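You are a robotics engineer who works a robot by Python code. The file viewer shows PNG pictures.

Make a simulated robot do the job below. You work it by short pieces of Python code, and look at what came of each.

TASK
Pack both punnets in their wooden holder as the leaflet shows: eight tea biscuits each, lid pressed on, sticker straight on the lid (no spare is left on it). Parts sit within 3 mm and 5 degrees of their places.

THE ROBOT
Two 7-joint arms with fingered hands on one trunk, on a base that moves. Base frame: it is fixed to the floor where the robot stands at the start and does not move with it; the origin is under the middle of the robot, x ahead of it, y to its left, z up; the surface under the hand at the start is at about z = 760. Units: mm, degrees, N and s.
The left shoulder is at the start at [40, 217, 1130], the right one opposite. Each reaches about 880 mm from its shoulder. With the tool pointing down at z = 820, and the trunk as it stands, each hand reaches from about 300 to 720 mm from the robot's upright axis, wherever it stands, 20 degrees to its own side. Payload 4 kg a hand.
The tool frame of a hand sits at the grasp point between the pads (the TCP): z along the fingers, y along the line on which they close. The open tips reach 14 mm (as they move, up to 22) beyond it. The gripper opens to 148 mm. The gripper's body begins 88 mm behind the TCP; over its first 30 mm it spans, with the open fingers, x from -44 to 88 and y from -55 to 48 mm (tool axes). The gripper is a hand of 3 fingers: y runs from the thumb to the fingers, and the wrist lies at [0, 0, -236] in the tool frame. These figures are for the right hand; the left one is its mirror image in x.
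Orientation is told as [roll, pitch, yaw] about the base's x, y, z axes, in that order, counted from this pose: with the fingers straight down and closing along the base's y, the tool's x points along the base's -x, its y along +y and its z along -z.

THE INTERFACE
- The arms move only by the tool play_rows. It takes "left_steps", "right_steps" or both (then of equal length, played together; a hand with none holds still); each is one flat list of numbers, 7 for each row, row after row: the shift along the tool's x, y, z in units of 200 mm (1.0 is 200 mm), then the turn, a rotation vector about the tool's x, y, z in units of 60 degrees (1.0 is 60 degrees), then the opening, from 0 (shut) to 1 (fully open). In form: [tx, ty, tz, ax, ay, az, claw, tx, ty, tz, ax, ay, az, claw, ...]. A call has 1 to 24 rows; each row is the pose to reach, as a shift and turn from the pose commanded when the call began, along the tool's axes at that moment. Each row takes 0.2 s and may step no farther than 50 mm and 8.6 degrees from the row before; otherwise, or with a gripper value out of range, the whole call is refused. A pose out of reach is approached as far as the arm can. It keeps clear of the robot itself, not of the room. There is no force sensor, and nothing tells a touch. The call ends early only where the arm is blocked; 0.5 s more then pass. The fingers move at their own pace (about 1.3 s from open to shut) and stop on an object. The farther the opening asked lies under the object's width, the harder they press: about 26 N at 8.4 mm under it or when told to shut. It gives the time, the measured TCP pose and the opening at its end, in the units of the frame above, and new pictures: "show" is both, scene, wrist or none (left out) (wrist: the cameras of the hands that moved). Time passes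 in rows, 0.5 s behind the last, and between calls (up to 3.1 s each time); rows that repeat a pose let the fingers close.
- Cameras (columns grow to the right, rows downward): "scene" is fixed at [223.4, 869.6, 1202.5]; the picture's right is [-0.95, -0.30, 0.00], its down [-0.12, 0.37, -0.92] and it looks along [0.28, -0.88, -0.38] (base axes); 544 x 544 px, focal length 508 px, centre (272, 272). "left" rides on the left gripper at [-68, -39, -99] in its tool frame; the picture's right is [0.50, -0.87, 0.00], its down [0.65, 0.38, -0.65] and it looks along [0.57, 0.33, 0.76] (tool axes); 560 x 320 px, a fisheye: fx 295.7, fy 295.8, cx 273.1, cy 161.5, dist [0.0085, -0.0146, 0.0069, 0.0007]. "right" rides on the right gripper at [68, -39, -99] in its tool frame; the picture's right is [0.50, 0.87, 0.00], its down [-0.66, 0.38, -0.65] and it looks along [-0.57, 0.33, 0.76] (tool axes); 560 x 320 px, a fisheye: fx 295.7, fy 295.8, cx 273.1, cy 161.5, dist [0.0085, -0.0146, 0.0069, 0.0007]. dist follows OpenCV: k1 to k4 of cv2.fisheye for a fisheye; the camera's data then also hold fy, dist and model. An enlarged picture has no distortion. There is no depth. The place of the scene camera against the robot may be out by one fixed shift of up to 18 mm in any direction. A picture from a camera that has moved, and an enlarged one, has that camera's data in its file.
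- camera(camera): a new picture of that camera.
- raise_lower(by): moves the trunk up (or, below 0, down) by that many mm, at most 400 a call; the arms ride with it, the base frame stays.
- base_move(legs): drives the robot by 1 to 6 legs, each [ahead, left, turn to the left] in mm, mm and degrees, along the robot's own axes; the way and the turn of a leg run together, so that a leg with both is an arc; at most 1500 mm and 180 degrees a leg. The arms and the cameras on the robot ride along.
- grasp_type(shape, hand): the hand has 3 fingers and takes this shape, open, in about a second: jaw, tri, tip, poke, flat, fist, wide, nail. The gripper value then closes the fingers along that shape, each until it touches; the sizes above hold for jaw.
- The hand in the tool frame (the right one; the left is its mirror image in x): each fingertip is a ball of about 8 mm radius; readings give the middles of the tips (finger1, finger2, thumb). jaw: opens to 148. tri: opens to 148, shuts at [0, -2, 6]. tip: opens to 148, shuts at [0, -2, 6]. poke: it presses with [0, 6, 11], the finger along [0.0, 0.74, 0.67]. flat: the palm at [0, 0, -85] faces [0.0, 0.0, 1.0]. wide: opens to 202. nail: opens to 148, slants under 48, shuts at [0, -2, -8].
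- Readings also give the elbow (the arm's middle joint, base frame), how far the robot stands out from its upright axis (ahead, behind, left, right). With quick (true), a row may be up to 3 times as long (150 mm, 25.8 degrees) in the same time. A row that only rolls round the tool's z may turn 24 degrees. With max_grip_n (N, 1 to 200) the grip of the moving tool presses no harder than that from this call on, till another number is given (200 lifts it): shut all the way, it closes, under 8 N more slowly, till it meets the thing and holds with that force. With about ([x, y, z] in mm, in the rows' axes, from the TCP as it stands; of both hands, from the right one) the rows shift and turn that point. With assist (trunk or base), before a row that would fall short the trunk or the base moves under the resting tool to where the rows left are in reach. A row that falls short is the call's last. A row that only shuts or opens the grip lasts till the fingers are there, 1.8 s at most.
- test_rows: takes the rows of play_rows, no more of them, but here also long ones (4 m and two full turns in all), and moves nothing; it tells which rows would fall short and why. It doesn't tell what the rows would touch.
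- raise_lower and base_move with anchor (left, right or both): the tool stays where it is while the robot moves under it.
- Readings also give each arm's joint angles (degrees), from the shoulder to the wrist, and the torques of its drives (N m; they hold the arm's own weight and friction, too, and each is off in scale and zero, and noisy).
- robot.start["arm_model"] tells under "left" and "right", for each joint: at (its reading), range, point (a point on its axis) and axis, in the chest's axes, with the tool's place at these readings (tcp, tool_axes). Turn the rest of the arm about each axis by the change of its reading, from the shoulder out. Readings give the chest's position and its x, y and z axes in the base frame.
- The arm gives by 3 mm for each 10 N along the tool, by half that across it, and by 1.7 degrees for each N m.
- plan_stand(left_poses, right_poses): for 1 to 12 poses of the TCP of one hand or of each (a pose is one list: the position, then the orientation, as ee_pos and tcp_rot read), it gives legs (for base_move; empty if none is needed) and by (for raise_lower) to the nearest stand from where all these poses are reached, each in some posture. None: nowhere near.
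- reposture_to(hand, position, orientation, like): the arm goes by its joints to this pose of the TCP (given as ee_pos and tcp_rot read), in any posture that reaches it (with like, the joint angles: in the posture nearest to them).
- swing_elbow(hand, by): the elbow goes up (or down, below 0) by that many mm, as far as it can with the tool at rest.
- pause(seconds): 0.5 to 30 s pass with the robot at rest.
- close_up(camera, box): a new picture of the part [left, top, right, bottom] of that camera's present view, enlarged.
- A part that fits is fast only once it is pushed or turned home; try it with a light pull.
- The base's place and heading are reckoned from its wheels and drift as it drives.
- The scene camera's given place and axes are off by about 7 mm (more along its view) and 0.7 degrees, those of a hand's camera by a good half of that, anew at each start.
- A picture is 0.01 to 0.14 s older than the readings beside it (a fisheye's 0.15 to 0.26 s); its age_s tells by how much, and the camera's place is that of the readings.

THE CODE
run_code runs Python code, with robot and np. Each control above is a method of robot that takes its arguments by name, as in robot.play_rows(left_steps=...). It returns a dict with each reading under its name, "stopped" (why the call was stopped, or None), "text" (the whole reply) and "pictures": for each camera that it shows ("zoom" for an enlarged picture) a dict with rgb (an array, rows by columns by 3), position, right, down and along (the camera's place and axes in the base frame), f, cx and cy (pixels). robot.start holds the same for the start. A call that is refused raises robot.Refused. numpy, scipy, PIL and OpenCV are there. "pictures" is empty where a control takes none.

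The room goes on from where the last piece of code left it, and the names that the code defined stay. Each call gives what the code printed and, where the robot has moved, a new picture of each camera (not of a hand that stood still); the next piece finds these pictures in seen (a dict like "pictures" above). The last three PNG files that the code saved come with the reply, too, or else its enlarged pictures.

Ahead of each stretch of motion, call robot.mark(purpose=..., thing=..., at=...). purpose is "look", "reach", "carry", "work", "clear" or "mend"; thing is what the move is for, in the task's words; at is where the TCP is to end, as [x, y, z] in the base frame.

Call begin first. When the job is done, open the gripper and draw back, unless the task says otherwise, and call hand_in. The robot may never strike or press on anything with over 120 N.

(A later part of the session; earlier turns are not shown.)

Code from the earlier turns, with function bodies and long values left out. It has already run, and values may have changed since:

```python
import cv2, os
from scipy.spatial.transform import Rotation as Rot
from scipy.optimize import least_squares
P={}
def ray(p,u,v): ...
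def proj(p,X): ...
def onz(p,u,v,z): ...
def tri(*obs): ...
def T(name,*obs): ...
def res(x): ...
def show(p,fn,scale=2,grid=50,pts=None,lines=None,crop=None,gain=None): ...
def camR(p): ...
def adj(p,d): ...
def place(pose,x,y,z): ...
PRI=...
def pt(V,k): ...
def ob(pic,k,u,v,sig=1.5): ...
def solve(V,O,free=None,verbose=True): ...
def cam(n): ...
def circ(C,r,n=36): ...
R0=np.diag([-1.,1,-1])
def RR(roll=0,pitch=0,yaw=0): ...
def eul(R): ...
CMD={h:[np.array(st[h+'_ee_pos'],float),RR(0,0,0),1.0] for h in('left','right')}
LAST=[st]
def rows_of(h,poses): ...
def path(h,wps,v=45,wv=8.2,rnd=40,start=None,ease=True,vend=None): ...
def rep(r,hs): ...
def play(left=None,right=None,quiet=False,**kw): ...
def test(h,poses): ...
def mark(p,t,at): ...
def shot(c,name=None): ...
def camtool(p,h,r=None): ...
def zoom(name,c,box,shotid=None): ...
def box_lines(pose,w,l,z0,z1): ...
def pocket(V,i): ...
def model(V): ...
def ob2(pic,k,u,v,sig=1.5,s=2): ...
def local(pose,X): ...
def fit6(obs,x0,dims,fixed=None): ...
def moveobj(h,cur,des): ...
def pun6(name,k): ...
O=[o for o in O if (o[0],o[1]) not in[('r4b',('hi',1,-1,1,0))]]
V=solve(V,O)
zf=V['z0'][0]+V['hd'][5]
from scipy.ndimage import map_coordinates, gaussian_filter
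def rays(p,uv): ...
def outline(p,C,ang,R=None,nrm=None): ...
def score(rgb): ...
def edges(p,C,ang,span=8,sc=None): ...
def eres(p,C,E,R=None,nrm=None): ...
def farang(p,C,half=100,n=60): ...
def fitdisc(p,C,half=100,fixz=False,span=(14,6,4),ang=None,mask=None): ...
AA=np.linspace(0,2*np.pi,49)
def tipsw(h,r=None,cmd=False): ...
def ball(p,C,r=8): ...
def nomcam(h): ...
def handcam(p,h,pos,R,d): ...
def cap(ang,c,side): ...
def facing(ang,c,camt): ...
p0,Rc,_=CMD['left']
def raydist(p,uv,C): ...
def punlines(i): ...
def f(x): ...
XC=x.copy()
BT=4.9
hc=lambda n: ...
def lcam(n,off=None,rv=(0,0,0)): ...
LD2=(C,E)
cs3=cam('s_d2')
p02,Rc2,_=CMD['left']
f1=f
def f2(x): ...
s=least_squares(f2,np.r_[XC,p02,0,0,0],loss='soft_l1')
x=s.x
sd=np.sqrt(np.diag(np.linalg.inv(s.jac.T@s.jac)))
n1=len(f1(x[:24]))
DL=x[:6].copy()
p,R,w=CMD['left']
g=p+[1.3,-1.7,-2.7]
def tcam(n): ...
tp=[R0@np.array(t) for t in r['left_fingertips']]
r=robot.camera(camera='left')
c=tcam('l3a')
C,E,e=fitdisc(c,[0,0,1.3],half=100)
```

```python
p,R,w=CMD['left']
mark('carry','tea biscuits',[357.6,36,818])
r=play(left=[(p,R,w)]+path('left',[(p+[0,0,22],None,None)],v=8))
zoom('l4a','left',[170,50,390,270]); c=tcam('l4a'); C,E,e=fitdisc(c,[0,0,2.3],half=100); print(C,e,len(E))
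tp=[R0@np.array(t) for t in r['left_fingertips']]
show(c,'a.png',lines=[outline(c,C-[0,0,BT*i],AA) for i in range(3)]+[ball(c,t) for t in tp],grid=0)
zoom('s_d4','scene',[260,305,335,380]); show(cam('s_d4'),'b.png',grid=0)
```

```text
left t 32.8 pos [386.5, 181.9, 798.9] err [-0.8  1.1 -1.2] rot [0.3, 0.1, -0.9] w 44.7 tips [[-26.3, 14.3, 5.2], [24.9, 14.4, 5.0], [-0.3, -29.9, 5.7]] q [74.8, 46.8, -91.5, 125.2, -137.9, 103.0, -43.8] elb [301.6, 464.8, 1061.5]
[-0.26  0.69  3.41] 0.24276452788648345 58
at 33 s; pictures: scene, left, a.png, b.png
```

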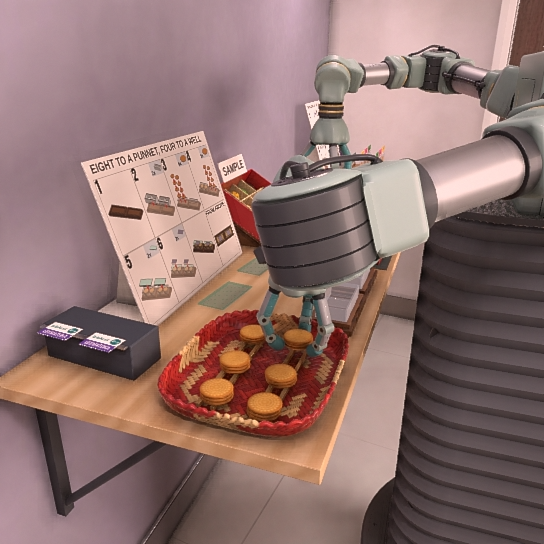

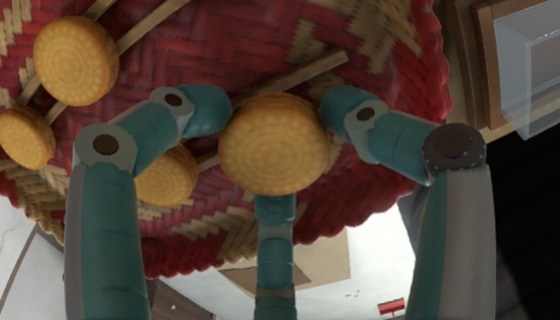

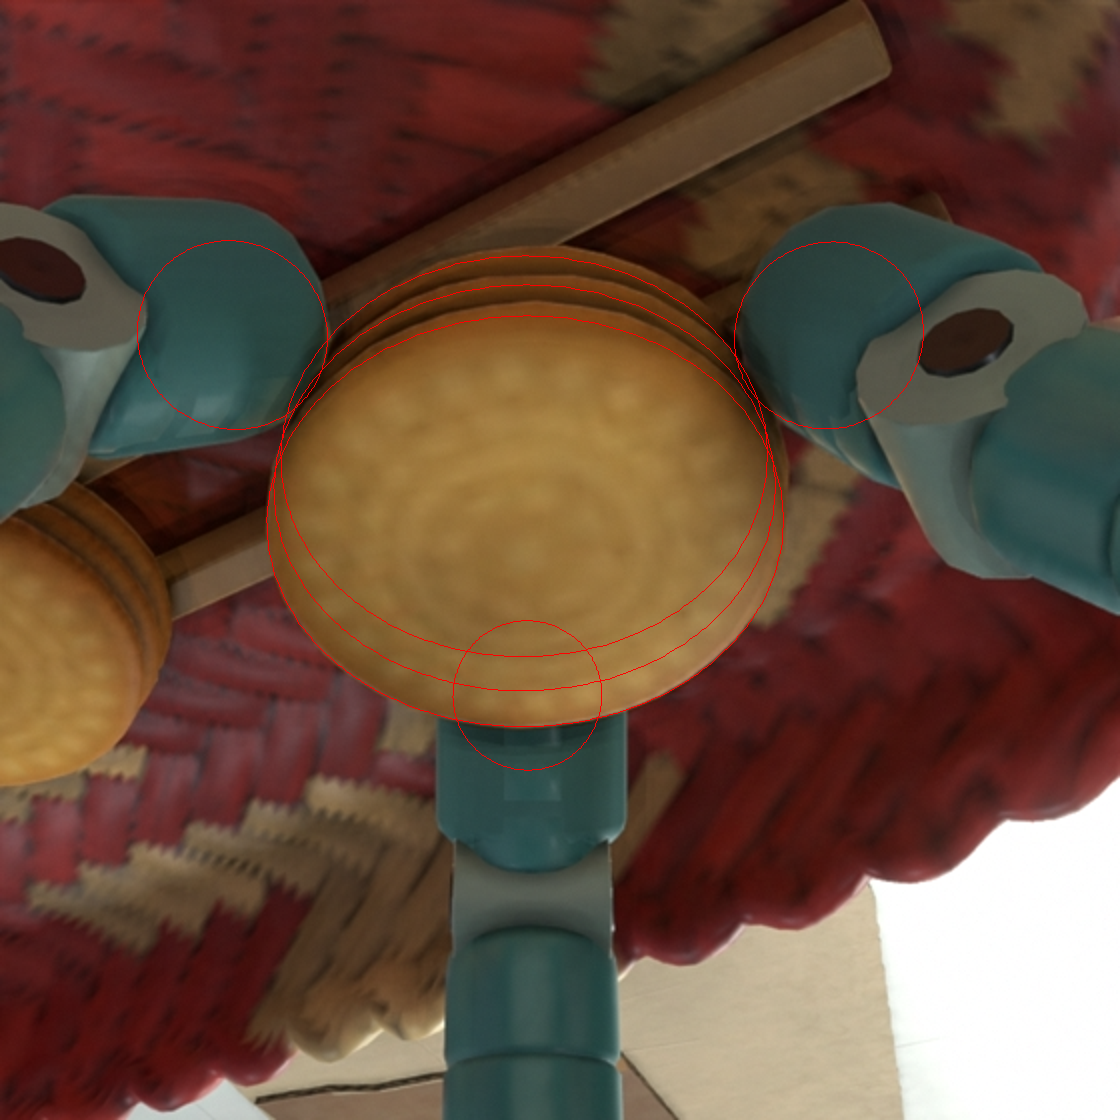

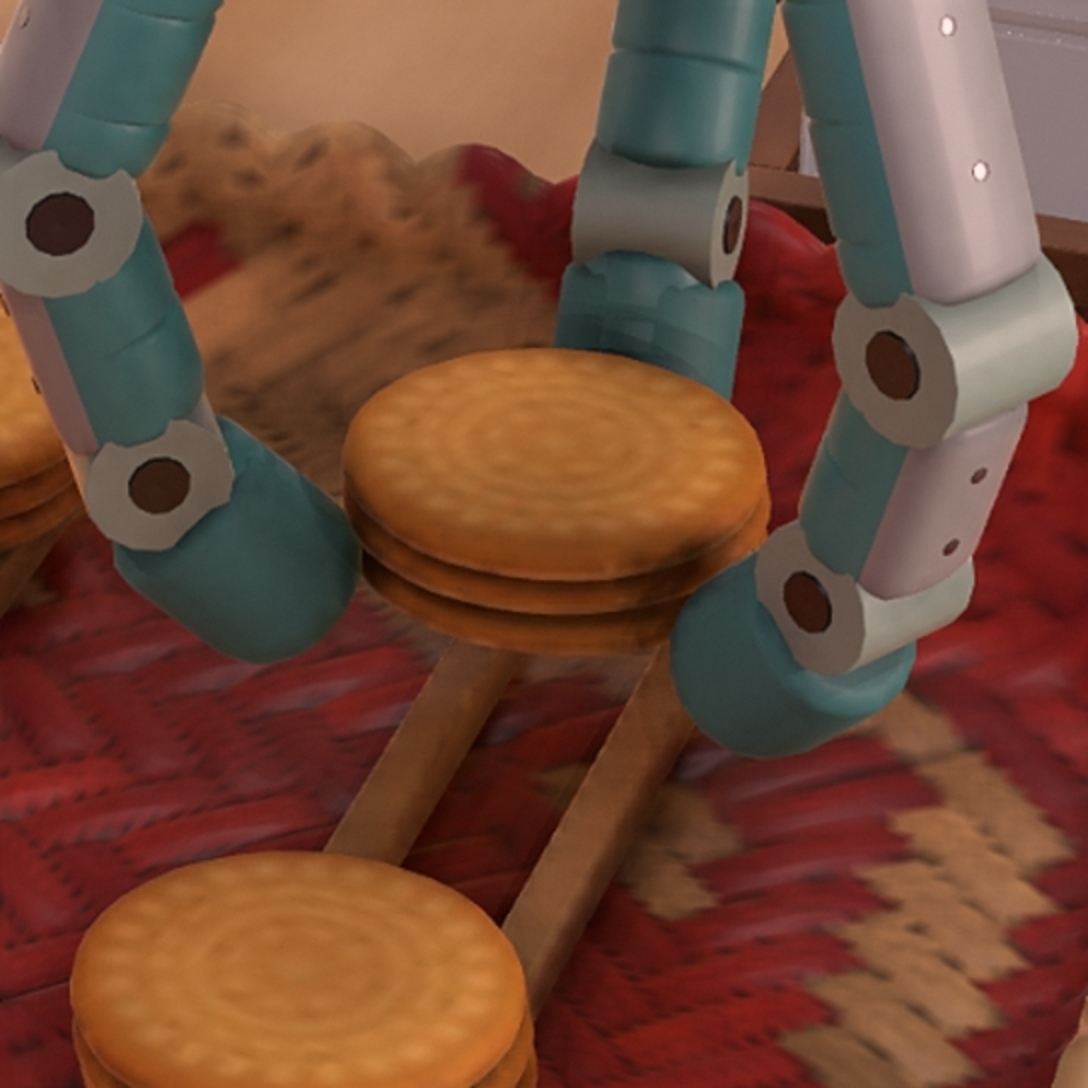

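```python
def edges2(p,C,ang,nrm,span=6,g=None):
    g=gaussian_filter(p['rgb'].astype(float),(1,1,0)) if g is None else g
    sc=score(p['rgb'])
    q=proj(p,outline(p,C,ang,None,nrm)); q2=proj(p,outline(p,C,ang+.01,None,nrm)); t=q2-q; n=np.stack([t[:,1],-t[:,0]],1); n/=np.linalg.norm(n,axis=1)[:,None]
    n*=np.sign(((q-proj(p,C))*n).sum(1))[:,None]; s=np.arange(-span,span+.01,.25); E=[]
    for qi,ni,a in zip(q,n,ang):
        pts=qi+s[:,None]*ni
        if pts.min()<1 or pts.max()>p['rgb'].shape[0]-2: continue
        pr=map_coordinates(sc,[pts[:,1]-.5,pts[:,0]-.5],order=1); gg=-np.gradient(pr,s); i=gg.argmax()
        if gg[i]>2 and 1<i<len(s)-2: E.append((a,*pts[i],*ni))
    return np.array(E)
def fittilt(p,C,n0=(0,0),spans=(9,5,3)):
    x=np.r_[C,n0]
    for sp in spans:
        E=edges2(p,x[:3],np.linspace(0,2*np.pi,120,endpoint=False),[x[3],x[4],1],sp)
        s=least_squares(lambda x:eres(p,x[:3],E,None,[x[3],x[4],1]),x,loss='cauchy',f_scale=.5); x=s.x
    return x[:3],x[3:],np.median(np.abs(s.fun)),len(E)
for n in('l2a','l3a','l4a'):
    C,nn,e,N=fittilt(tcam(n),[0,0,-1.4 if n=='l2a' else 3.3]) if n!='l2a' else fittilt(tcam(n),[1.5,-1,-1.4]); print(n,C,np.degrees(nn),e,N)
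def well(i,j): 
    pk=pocket(V,i); return place(pk,0,j*28.8,0)[:2]
RB=np.array([-2.4,2.0,0.8])   # left: true = reading + RB
wc=well(1,1); g=np.r_[wc,823]-np.array([-2.4,2.2,0.]); print(g)
p=CMD['left'][0]
r=play(left=path('left',[(p+[0,0,42],None,None),(g+[0,0,16],None,None),(g,None,None)],v=24,rnd=20))
zoom('l5a','left',[170,20,450,300]); 
def rcam(n,h='left'):
    r=LAST[0]; return handcam(P[n],h,np.array(r[h+'_ee_pos'])+RB,CMD[h][1],DL)
show(rcam('l5a'),'a.png',lines=model(V)[-4:]+punlines(1)[1:2]+punlines(-1)[1:2],gain=1.3)
zoom('r10','right',[200,160,340,300]); show(P['r10'],'b.png')
```

```text
l2a [ 0.88 -0.51 -1.96] [-0.57 -0.21] 0.24144048520292816 117
l3a [0.05 1.22 3.37] [-0.53 -0.24] 0.2608954456336691 113
l4a [0.34 0.13 3.59] [ 0.97 -1.8 ] 0.2504223626218639 117
[360.   34.3 823. ]
left t 35.6 pos [360.7, 34.7, 822.5] err [ 0.7  0.4 -0.5] rot [-0.1, 0.1, -0.9] w 46.0 tips [[-25.1, 14.4, 4.2], [24.9, 14.4, 5.3], [0.0, -30.5, 5.0]] q [77.3, 22.5, -89.7, 123.9, -139.3, 112.1, -26.5] elb [382.0, 327.5, 1050.0]
at 36 s; pictures: scene, left, a.png, b.png
```

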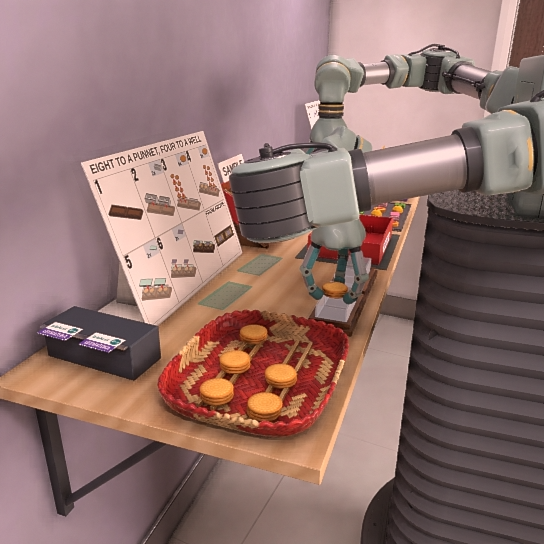

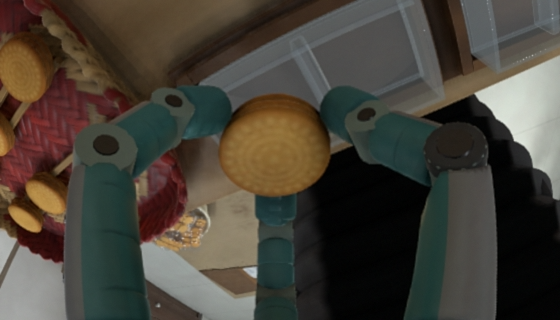

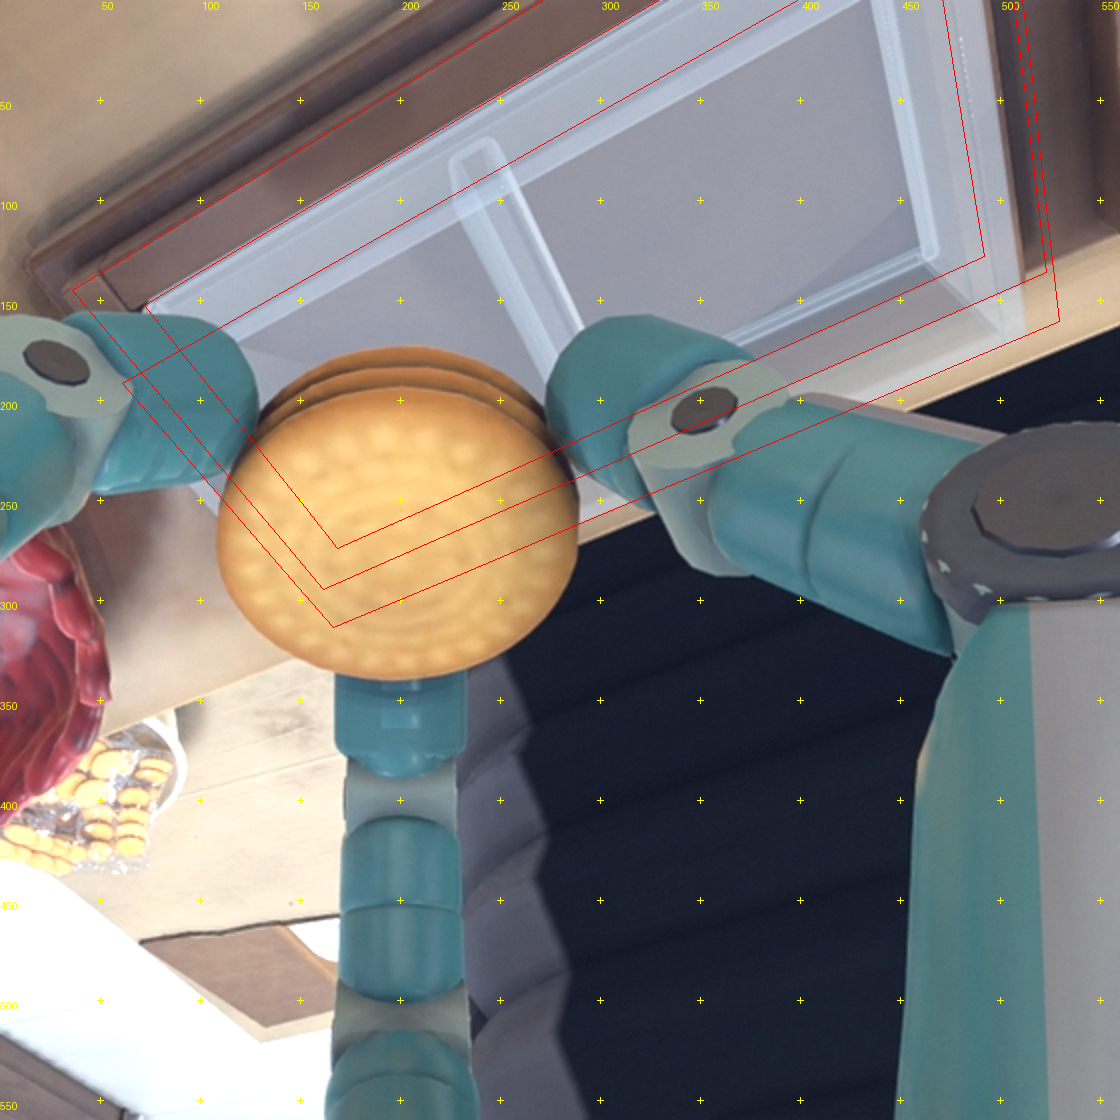

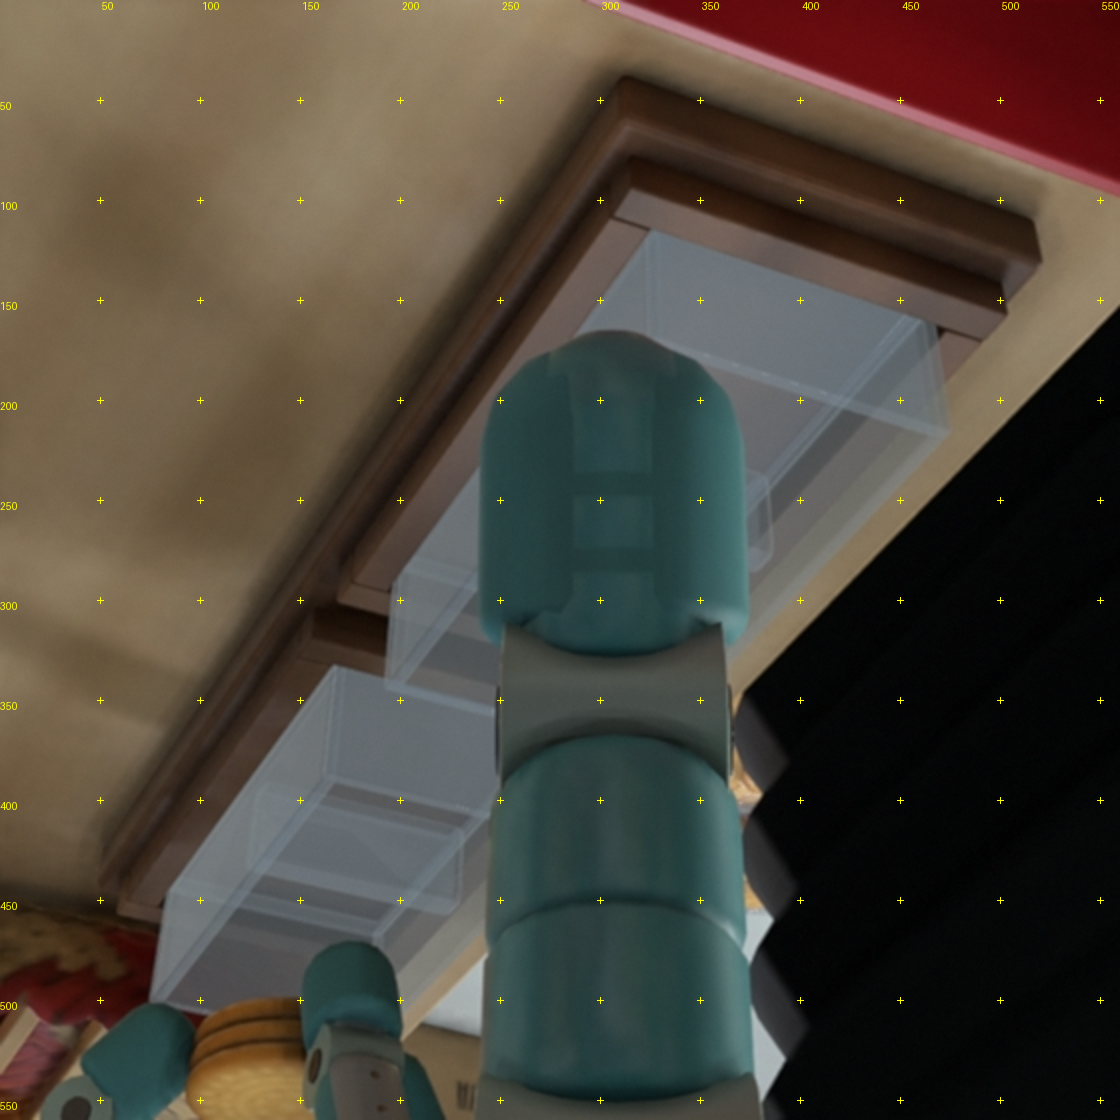

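```python
zoom('s_w1','scene',[298,262,368,332]); show(cam('s_w1'),'a.png',lines=model(V)[-4:]+punlines(1)[1:2],gain=1.3)
zoom('l5b','left',[370,0,530,130]); show(P['l5b'],'b.png',gain=1.5)
zoom('l5c','left',[165,10,345,190]); show(P['l5c'],'c.png',gain=1.5)
```

```text
at 36 s; pictures: a.png, b.png, c.png
```

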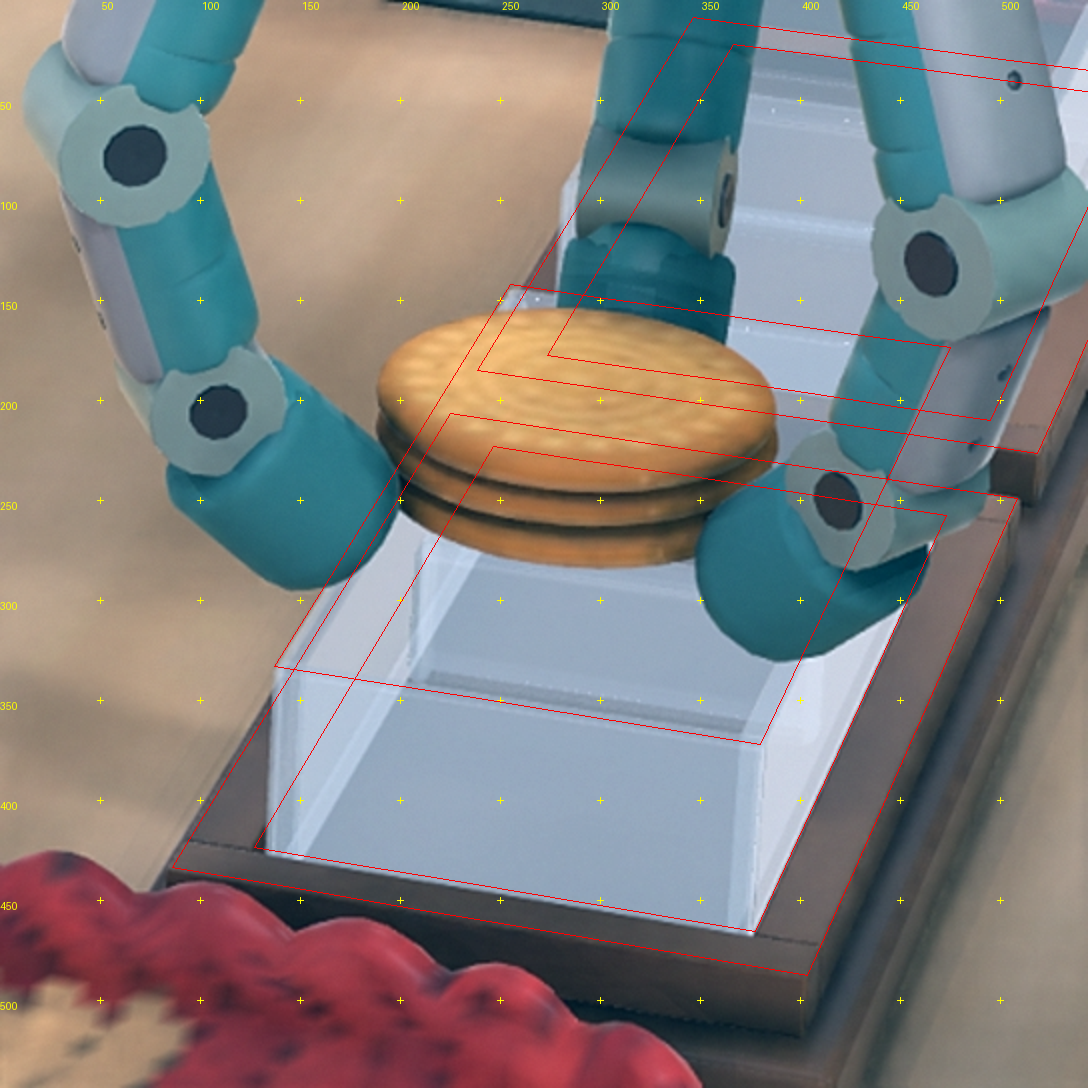

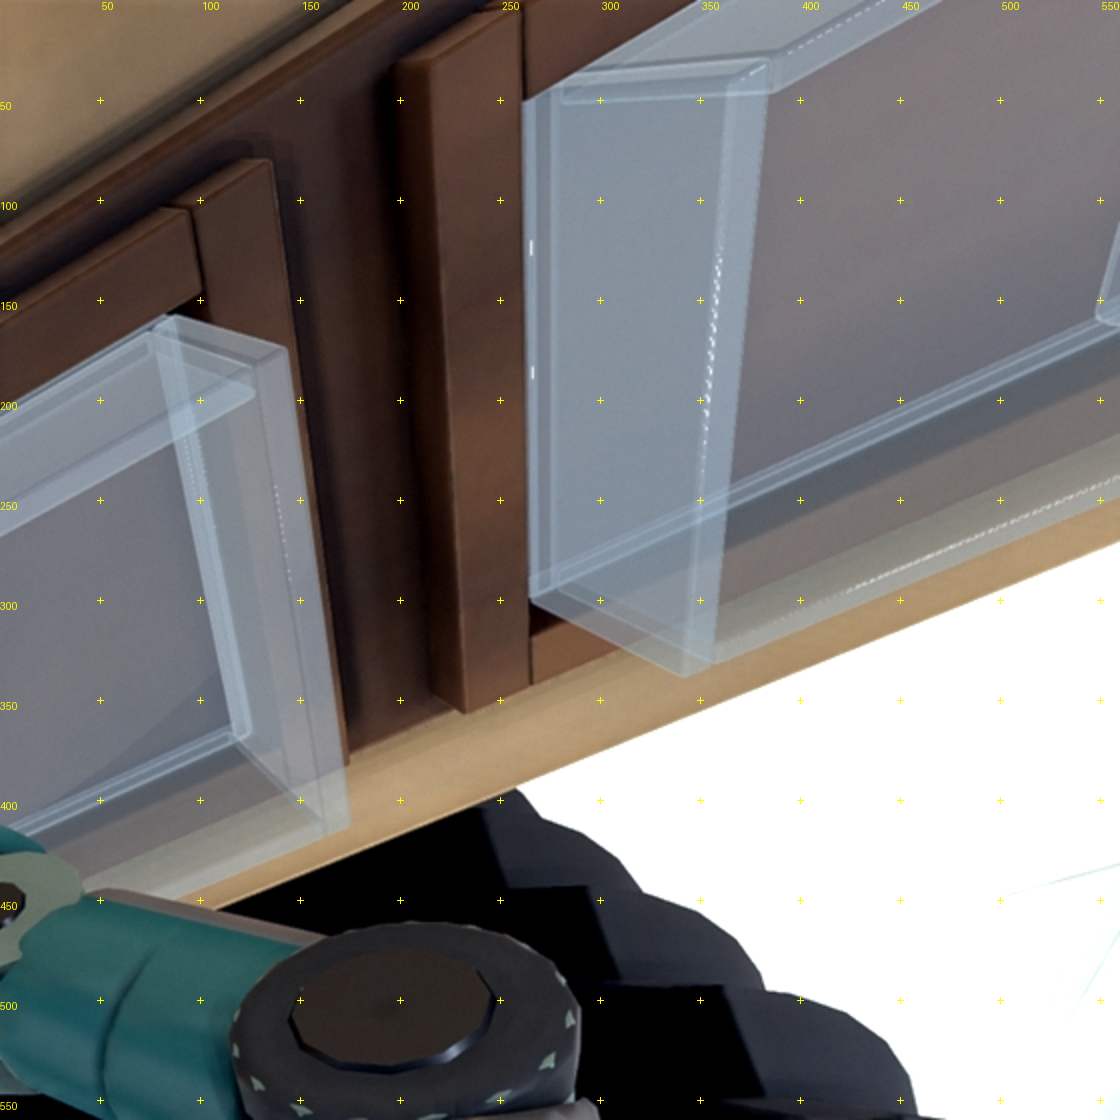

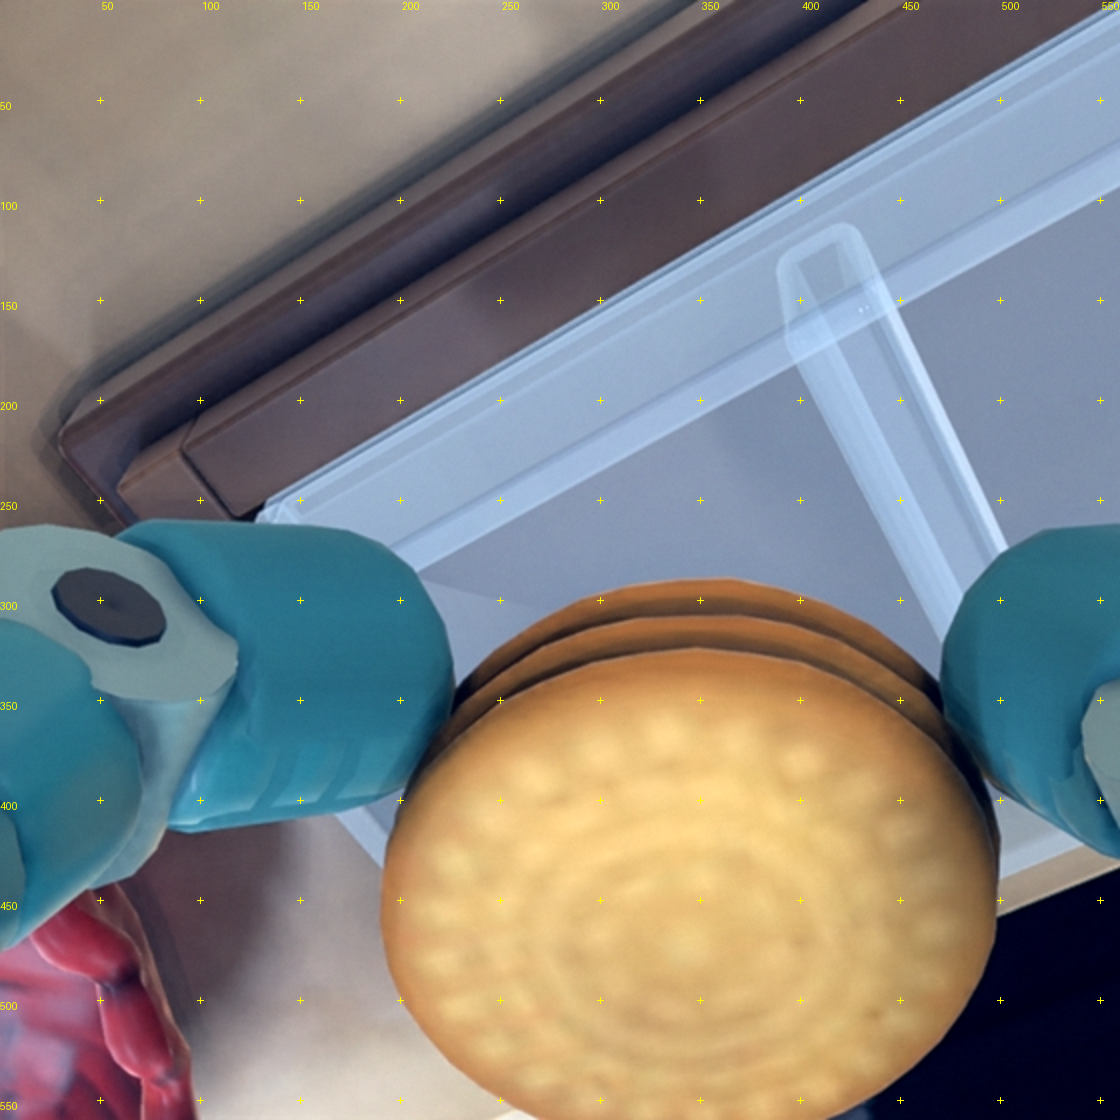

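```python
for i,k in((1,'w1'),(-1,'w2')):
    pk=pocket(V,i); V[k]=np.r_[pk[:2],zf,0,0,pk[2]]; PRI[k]=(V[k].copy(),np.array([1.5,1.5,3,.1,.1,1]))
def seated(name,k):
    def f(V):
        x=V[name]; d=V['pun']; return place([x[0],x[1],x[5]],k[0]*d[0]/2,k[1]*d[1]/2,V['z0'][0]+V['hd'][5]+k[2]*d[2])
    return ('fn',f,name,k)
def joint(i,sx,sy): return ('fn',lambda V:place(V['h'],sx*V['hd'][2]/2,i*V['hd'][4]/2+sy*V['hd'][1]/2,V['z0'][0]+V['hd'][6]))
for n,k,u,v in [('l5b',('ho',1,1,-1,1),272,161),('l5b',('ho',1,-1,-1,1),350,765),('l5b',('hi',1,1,-1,1),201,291),('l5b',('ho',-1,1,1,1),432,66),('l5b',('ho',-1,-1,1,1),467,713),('l5b',('hi',-1,-1,1,1),532,637),('l5b',joint(-1,-1,1),532,685),
 ('l5b',seated('w1',(1,-1,1)),288,347),('l5b',seated('w1',(-1,-1,1)),350,826),('l5b',seated('w2',(1,1,1)),730,83),('l5b',seated('w2',(-1,1,1)),684,678),
 ('l5c',('ho',1,1,1,1),118,489),('l5c',('hi',1,1,1,1),233,517),('l5c',joint(1,1,1),183,450),
 ('s_w1',seated('w1',(1,1,1)),275,668),('s_w1',seated('w1',(-1,1,1)),765,745),('s_w1',seated('w1',(1,-1,1)),510,288),
 ('s_p1',seated('w2',(1,1,1)),399,394),('s_p1',seated('w2',(-1,1,1)),775,449),('s_p1',seated('w2',(-1,-1,1)),900,180),('s_p1',seated('w1',(-1,-1,1)),735,535),
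 ('r10',seated('w2',(-1,-1,1)),948,434),('r10',seated('w2',(1,1,1)),386,685),('r10',seated('w1',(1,1,1)),150,1000),('r10',('ho',-1,1,-1,1),630,188),('r10',('ho',-1,-1,-1,1),1007,313),('r10',('hi',-1,1,-1,1),650,229),('r10',('hi',-1,-1,-1,1),952,331),('r10',('ho',-1,1,1,1),338,600),('r10',('ho',1,1,1,1),118,911),
 ('l1f',('ho',1,-1,1,1),261,865),('l1f',('hi',1,-1,1,1),313,808),('l1f',('ho',1,1,1,1),249,422),('l1f',('hi',1,1,1,1),319,450),('l1f',seated('w1',(-1,1,1)),414,876),('l1f',seated('w1',(1,1,1)),455,492)]: ob2(n,k,u,v)
for k in PRI:
    if k.startswith('n_'): PRI[k]=(np.zeros(6),np.array([1.5,1.5,1.5,.25,.25,.25]))
V=solve(V,O); zf=V['z0'][0]+V['hd'][5]; print(zf,zf+V['pun'][2])
cl=cam('l5c'); cs4=cam('s_w1')
C,nn,e,N=fittilt(cam('l5a'),fitdisc(cam('l5a'),onz(cam('l5a'),199,267,828))[0]); print('left only',C,np.degrees(nn),e,N)
El=edges2(cam('l5a'),C,np.linspace(0,2*np.pi,120,endpoint=False),[*nn,1],3)
C2,nn2,e,N=fittilt(cs4,fitdisc(cs4,onz(cs4,288,200,C[2]),fixz=True)[0]); print('scene only',C2,np.degrees(nn2),e,N)
Es=edges2(cs4,C2,np.linspace(0,2*np.pi,120,endpoint=False),[*nn2,1],3)
s=least_squares(lambda x:np.r_[eres(cam('l5a'),x[:3],El,x[5],[x[3],x[4],1]),eres(cs4,x[:3],Es,x[5],[x[3],x[4],1])],np.r_[C,nn,23],loss='cauchy'); print('joint',s.x[:3],np.degrees(s.x[3:5]),s.x[5],np.median(np.abs(s.fun)))
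def well(i,j):
    x=V['w1' if i==1 else 'w2']; return place([x[0],x[1],x[5]],0,j*28.8,0)[:2]
print('well',well(1,1))
```

```text
cost 92.38926422164556 189
s [16.71 -1.08 13.83 -0.03 -0.3  -0.68] +- [2.68 1.77 3.24 0.07 0.15 0.1 ]
r [-0.09  1.8   1.71 -0.04 -0.55  0.16] +- [0.79 1.11 1.31 0.1  0.15 0.13]
l [-0.92  1.29  3.06 -0.06  0.1  -0.04] +- [1.19 1.36 1.57 0.19 0.19 0.18]
z0 [759.61] +- [1.47]
pun [ 55.62 115.27  30.35] +- [0.2  0.4  0.18]
p1 [477.21   6.03  -1.19] +- [0.66 0.69 0.19]
p2 [ 475.   -155.3    -5.86] +- [0.68 0.76 0.22]
lid [ 56.4  116.97   7.92] +- [0.45 0.61 0.41]
l1 [581.11   9.56  -7.4 ] +- [0.9  0.92 0.31]
l2 [ 571.68 -168.72   -8.25] +- [0.88 0.95 0.31]
h [355.56 -66.12  -1.21] +- [0.61 0.65 0.15]
hd [ 58.09 117.06  73.01 132.96 147.4   12.18  19.41] +- [0.26 0.42 0.28 0.45 0.47 0.28 0.28]
hb [ 83.66 291.88] +- [0.66 1.33]
stk [54.52 35.22 59.67] +- [0.44 0.44 0.56]
s1 [642.44 319.38  -5.22] +- [1.4  1.58 0.53]
s2 [722.08 312.41  -5.12] +- [1.55 1.68 0.56]
ba [469.31 154.85 780.94] +- [1.22 1.7  1.83]
bb [467.15 243.51 780.98] +- [1.33 1.8  1.83]
be [390.99 255.35 781.32] +- [1.21 1.6  1.94]
bf [390.26 329.37 781.  ] +- [1.32 1.62 1.92]
tc [297.97 396.53] +- [1.61 2.06]
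k1 [591.74 248.18] +- [1.56 1.79]
n_tr3.8 [ 0.14 -0.92  0.99  0.07  0.29 -0.11] +- [0.88 0.85 0.72 0.17 0.17 0.12]
q1 [357.15   8.48 784.88  -0.49   0.13  -1.15] +- [0.66 0.72 1.47 0.16 0.26 0.2 ]
n_tr11.9 [ 0.81 -0.54  0.42  0.16 -0.38 -0.24] +- [0.88 0.84 0.81 0.19 0.2  0.17]
n_tr17.8 [-0.68  1.13 -1.63 -0.19  0.12  0.09] +- [0.88 1.   0.71 0.2  0.18 0.16]
q2 [ 352.74 -136.98  786.39    0.18    0.45   -1.35] +- [0.66 0.78 1.48 0.26 0.36 0.26]
n_tr22.0 [ 0.08  2.37  0.12 -0.05 -0.05  0.26] +- [0.88 0.97 0.75 0.22 0.21 0.18]
w1 [356.78   8.34 771.32  -0.    -0.    -1.18] +- [0.65 0.69 3.   0.1  0.1  0.2 ]
w2 [ 354.9  -140.74  771.32    0.     -0.     -1.02] +- [0.64 0.72 3.   0.1  0.1  0.24]
n_tl35.6 [-0.44  0.67 -0.42 -0.17  0.09 -0.07] +- [0.96 1.04 1.12 0.22 0.18 0.18]
n_tr35.6 [ 0.52 -1.51 -0.08  0.07 -0.08 -0.06] +- [1.17 1.24 1.22 0.16 0.17 0.15]
n_tl28.6 [ 0.22  1.13  1.51 -0.12  0.07  0.01] +- [1.02 1.08 1.21 0.23 0.21 0.22]
  big ('s_pun', ('pun', 'p2', -1, -1, 0)) [ 0.23 -3.01]
  big ('r_bask', ('ho', 1, 1, 1, 1)) [ 4.07 -0.25]
  big ('r4b', ('hi', 1, -1, 1, 1)) [-3.37 -0.76]
  big ('r8a', ('fn', <function pun6.<locals>.f at 0x7f5fca57cb80>, 'q2', (1, 1, 1))) [ 5.14 -3.43]
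  big ('r8a', ('hi', -1, -1, -1, 1)) [5.03 1.82]
  big ('r10', ('hi', -1, -1, -1, 1)) [-3.06 -0.77]
771.791466278387 802.1379864155076
left only [357.84  33.85 827.98] [ 0.21 -1.17] 0.24096298433473445 120
scene only [361.5   21.15 820.43] [ 0.26 -0.71] 0.28828093286517986 112
joint [357.09  34.43 826.76] [ 0.68 -1.03] 23.10099016868816 0.6869904779689521
well [357.38  37.13]
at 36 s; pictures: none, as the robot has not moved
```

```python
BR=23.0
FEAT=[]   # (X, camera dict of the reference picture)
def addfeats(names):
    for pic,k,u,v,sg in O:
        if pic in names: FEAT.append((onz(cam(pic),u,v,pt(V,k)[2]) if False else pt(V,k),cam(pic),np.array([u,v]),pic))
def gray(p): 
    g=p['rgb'].astype(np.float32).mean(2); return g
def match(ft,p,half=16,search=22):
    X,ref,uv0,_=ft; q=proj(p,X)[0]; n=p['rgb'].shape[0]
    if not(half+3<q[0]<n-half-3 and half+3<q[1]<n-half-3): return None
    qi=np.round(q).astype(int); g=np.arange(-half,half+1); U,Wv=np.meshgrid(qi[0]+g+.5,qi[1]+g+.5)
    d=rays(p,np.stack([U.ravel(),Wv.ravel()],1)); Xp=p['position']+d*((X[2]-p['position'][2])/d[:,2])[:,None]
    uv=proj(ref,Xp)+(uv0-proj(ref,X)[0])
    T=map_coordinates(gray(ref),[uv[:,1]-.5,uv[:,0]-.5],order=1,mode='nearest').reshape(U.shape).astype(np.float32)
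    G=np.pad(gray(p),search+half,mode='edge'); S=G[qi[1]:qi[1]+2*(half+search)+1,qi[0]:qi[0]+2*(half+search)+1]
    M=cv2.matchTemplate(S,T,cv2.TM_CCOEFF_NORMED); j,i=np.unravel_index(M.argmax(),M.shape)
    if not(0<i<2*search and 0<j<2*search): return None
    sub=lambda a,b,c:.5*(a-c)/(a-2*b+c)
    return q+[i-search+sub(*M[j,i-1:i+2]),j-search+sub(*M[j-1:j+2,i])],float(M[j,i])
def locate(names,feats=None,thr=.75,verbose=True,d0=None):
    c=names[0][0]; d=np.zeros(6) if d0 is None else d0
    for it in range(2):
        Ms=[]
        for n in names:
            p=adj(P[n],V[c]+d)
            for ft in (feats or FEAT):
                m=match(ft,p,search=24 if it==0 else 6)
                if m and m[1]>thr: Ms.append((n,ft[0],m[0],m[1]))
        f=lambda d:np.r_[np.concatenate([(proj(adj(P[n],V[c]+d),X)[0]-uv)/1.0 for n,X,uv,_ in Ms]),d[:3]/2,d[3:]/.25]
        s=least_squares(f,d,loss='cauchy',f_scale=1.5); d=s.x
    if verbose: print('located',len(Ms),'d',d,'res',np.round(np.linalg.norm(s.fun[:-6].reshape(-1,2),axis=1),1))
    V['n_'+P[names[0]]['shot']]=d; PRI['n_'+P[names[0]]['shot']]=(np.zeros(6),np.array([1.5,1.5,1.5,.25,.25,.25]))
    return d
def held(nl,ns=None,z=3.5):
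    c=cam(nl); t=tcam(nl); Ct=fitdisc(t,[0,0,z])[0]; Ct,nt,e,N=fittilt(t,Ct)
    El=edges2(t,Ct,np.linspace(0,2*np.pi,120,endpoint=False),[*nt,1],3)
    D=camR(c)@camR(t).T; C=c['position']+D@(Ct-t['position']); n=D@np.r_[nt,1]; tcp=c['position']+D@(-t['position'])
    print('in hand',Ct,np.degrees(nt),'e',round(e,2),N,'| world',C,np.degrees(n[:2]),'tcp',tcp,'tcp-read',tcp-LAST[0]['left_ee_pos'])
    if ns:
        cs=cam(ns); C2,E2,e2=fitdisc(cs,C,fixz=True,half=60,span=(8,5,3)); El=edges2(c,C,np.linspace(0,2*np.pi,120,endpoint=False),n,3)
        s=least_squares(lambda x:np.r_[eres(c,x[:3],El,x[3],n)/2,eres(cs,x[:3],E2,x[3],n),(x[3]-23)/.1],np.r_[C,23],loss='cauchy'); print('  scene at same z',C2,round(e2,2),len(E2),'joint',s.x); C=s.x[:3]
    return C,n,tcp
addfeats(['l5b','l5c'])
p,R,w=CMD['left']; g=p+[0.1,2.8,-5.3]
r=play(left=path('left',[(g,R,None)],v=3.5))
zoom('l6a','left',[170,20,450,300]);zoom('l6b','left',[370,0,530,130]);zoom('l6c','left',[165,10,345,190]);zoom('s_w2','scene',[298,262,368,332])
locate(['l6b','l6c']); C,n,tcp=held('l6a','s_w2'); print('to well',well(1,1)-C[:2])
show(cam('s_w2'),'a.png',lines=[outline(cam('s_w2'),C,AA)],grid=0)
```

```text
left t 36.4 pos [360.6, 38.1, 816.3] err [ 0.5  1.  -1.4] rot [-0.2, 0.1, -0.9] w 46.0 tips [[-25.1, 14.4, 4.2], [24.9, 14.4, 5.3], [0.0, -30.5, 5.0]] q [76.8, 23.1, -90.2, 124.0, -139.9, 111.5, -26.5] elb [380.5, 331.7, 1047.0]
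located 12 d [ 0.24  0.07 -0.56 -0.38  0.14 -0.01] res [1.  4.5 0.1 1.3 1.3 1.2 0.1 0.7 5.3 0.4 7.4 0.9]
in hand [-0.63  0.54  3.29] [ 0.37 -0.99] e 0.24 119 | world [357.88  36.01 821.45] [ 0.41 -1.38] tcp [358.49  35.48 818.16] tcp-read [-2.11 -2.62  1.86]
  scene at same z [358.75  39.21 821.45] 0.25 60 joint [357.67  36.25 820.97  23.05]
to well [-0.3   0.88]
at 36 s; pictures: scene, left, a.png
```

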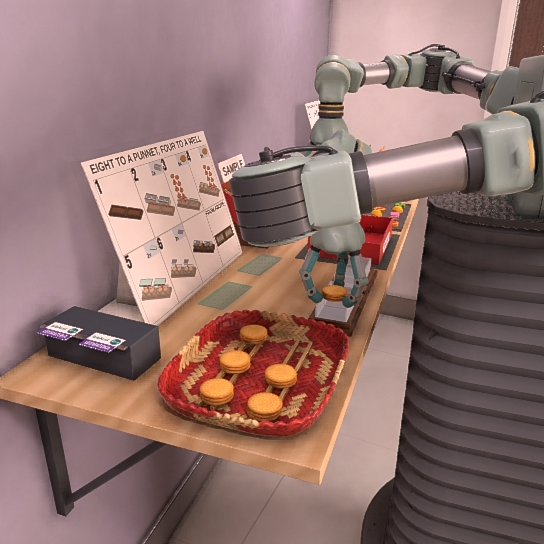

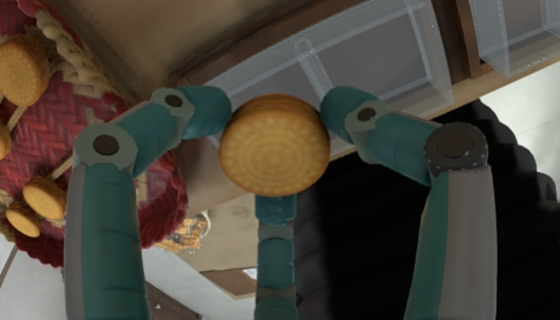

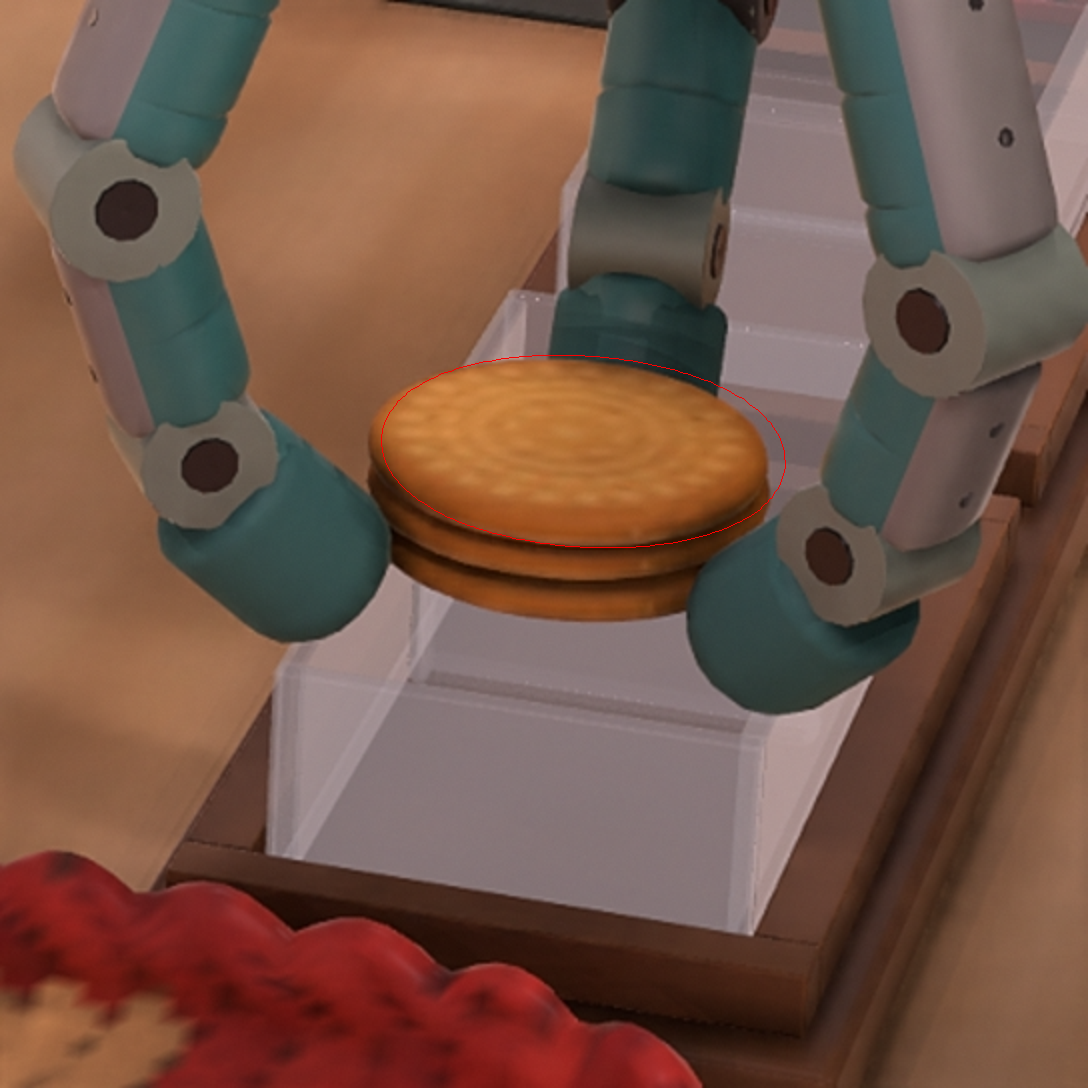

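```python
def rimlines(i):
    x=V['w1' if i==1 else 'w2']; ps=[x[0],x[1],x[5]]; z=zf+V['pun'][2]
    return box_lines(ps,V['pun'][0],V['pun'][1],z,z)[:1]+box_lines(ps,V['pun'][0]-6,V['pun'][1]-6,z,z)[:1]
show(cam('l6c'),'a.png',lines=model(V)[-4:]+rimlines(1)+[outline(cam('l6c'),C,AA)],gain=1.5,grid=0)
show(cam('l6a'),'b.png',lines=model(V)[-4:]+rimlines(1)+[outline(cam('l6a'),C,AA)],gain=1.5,grid=0)
show(cam('s_w2'),'c.png',lines=model(V)[-4:]+rimlines(1),gain=1.5,grid=0)
print(cam('s_w2')['position'])
```

```text
[ 211.49  851.96 1198.18]
at 36 s; pictures: a.png, b.png, c.png
```

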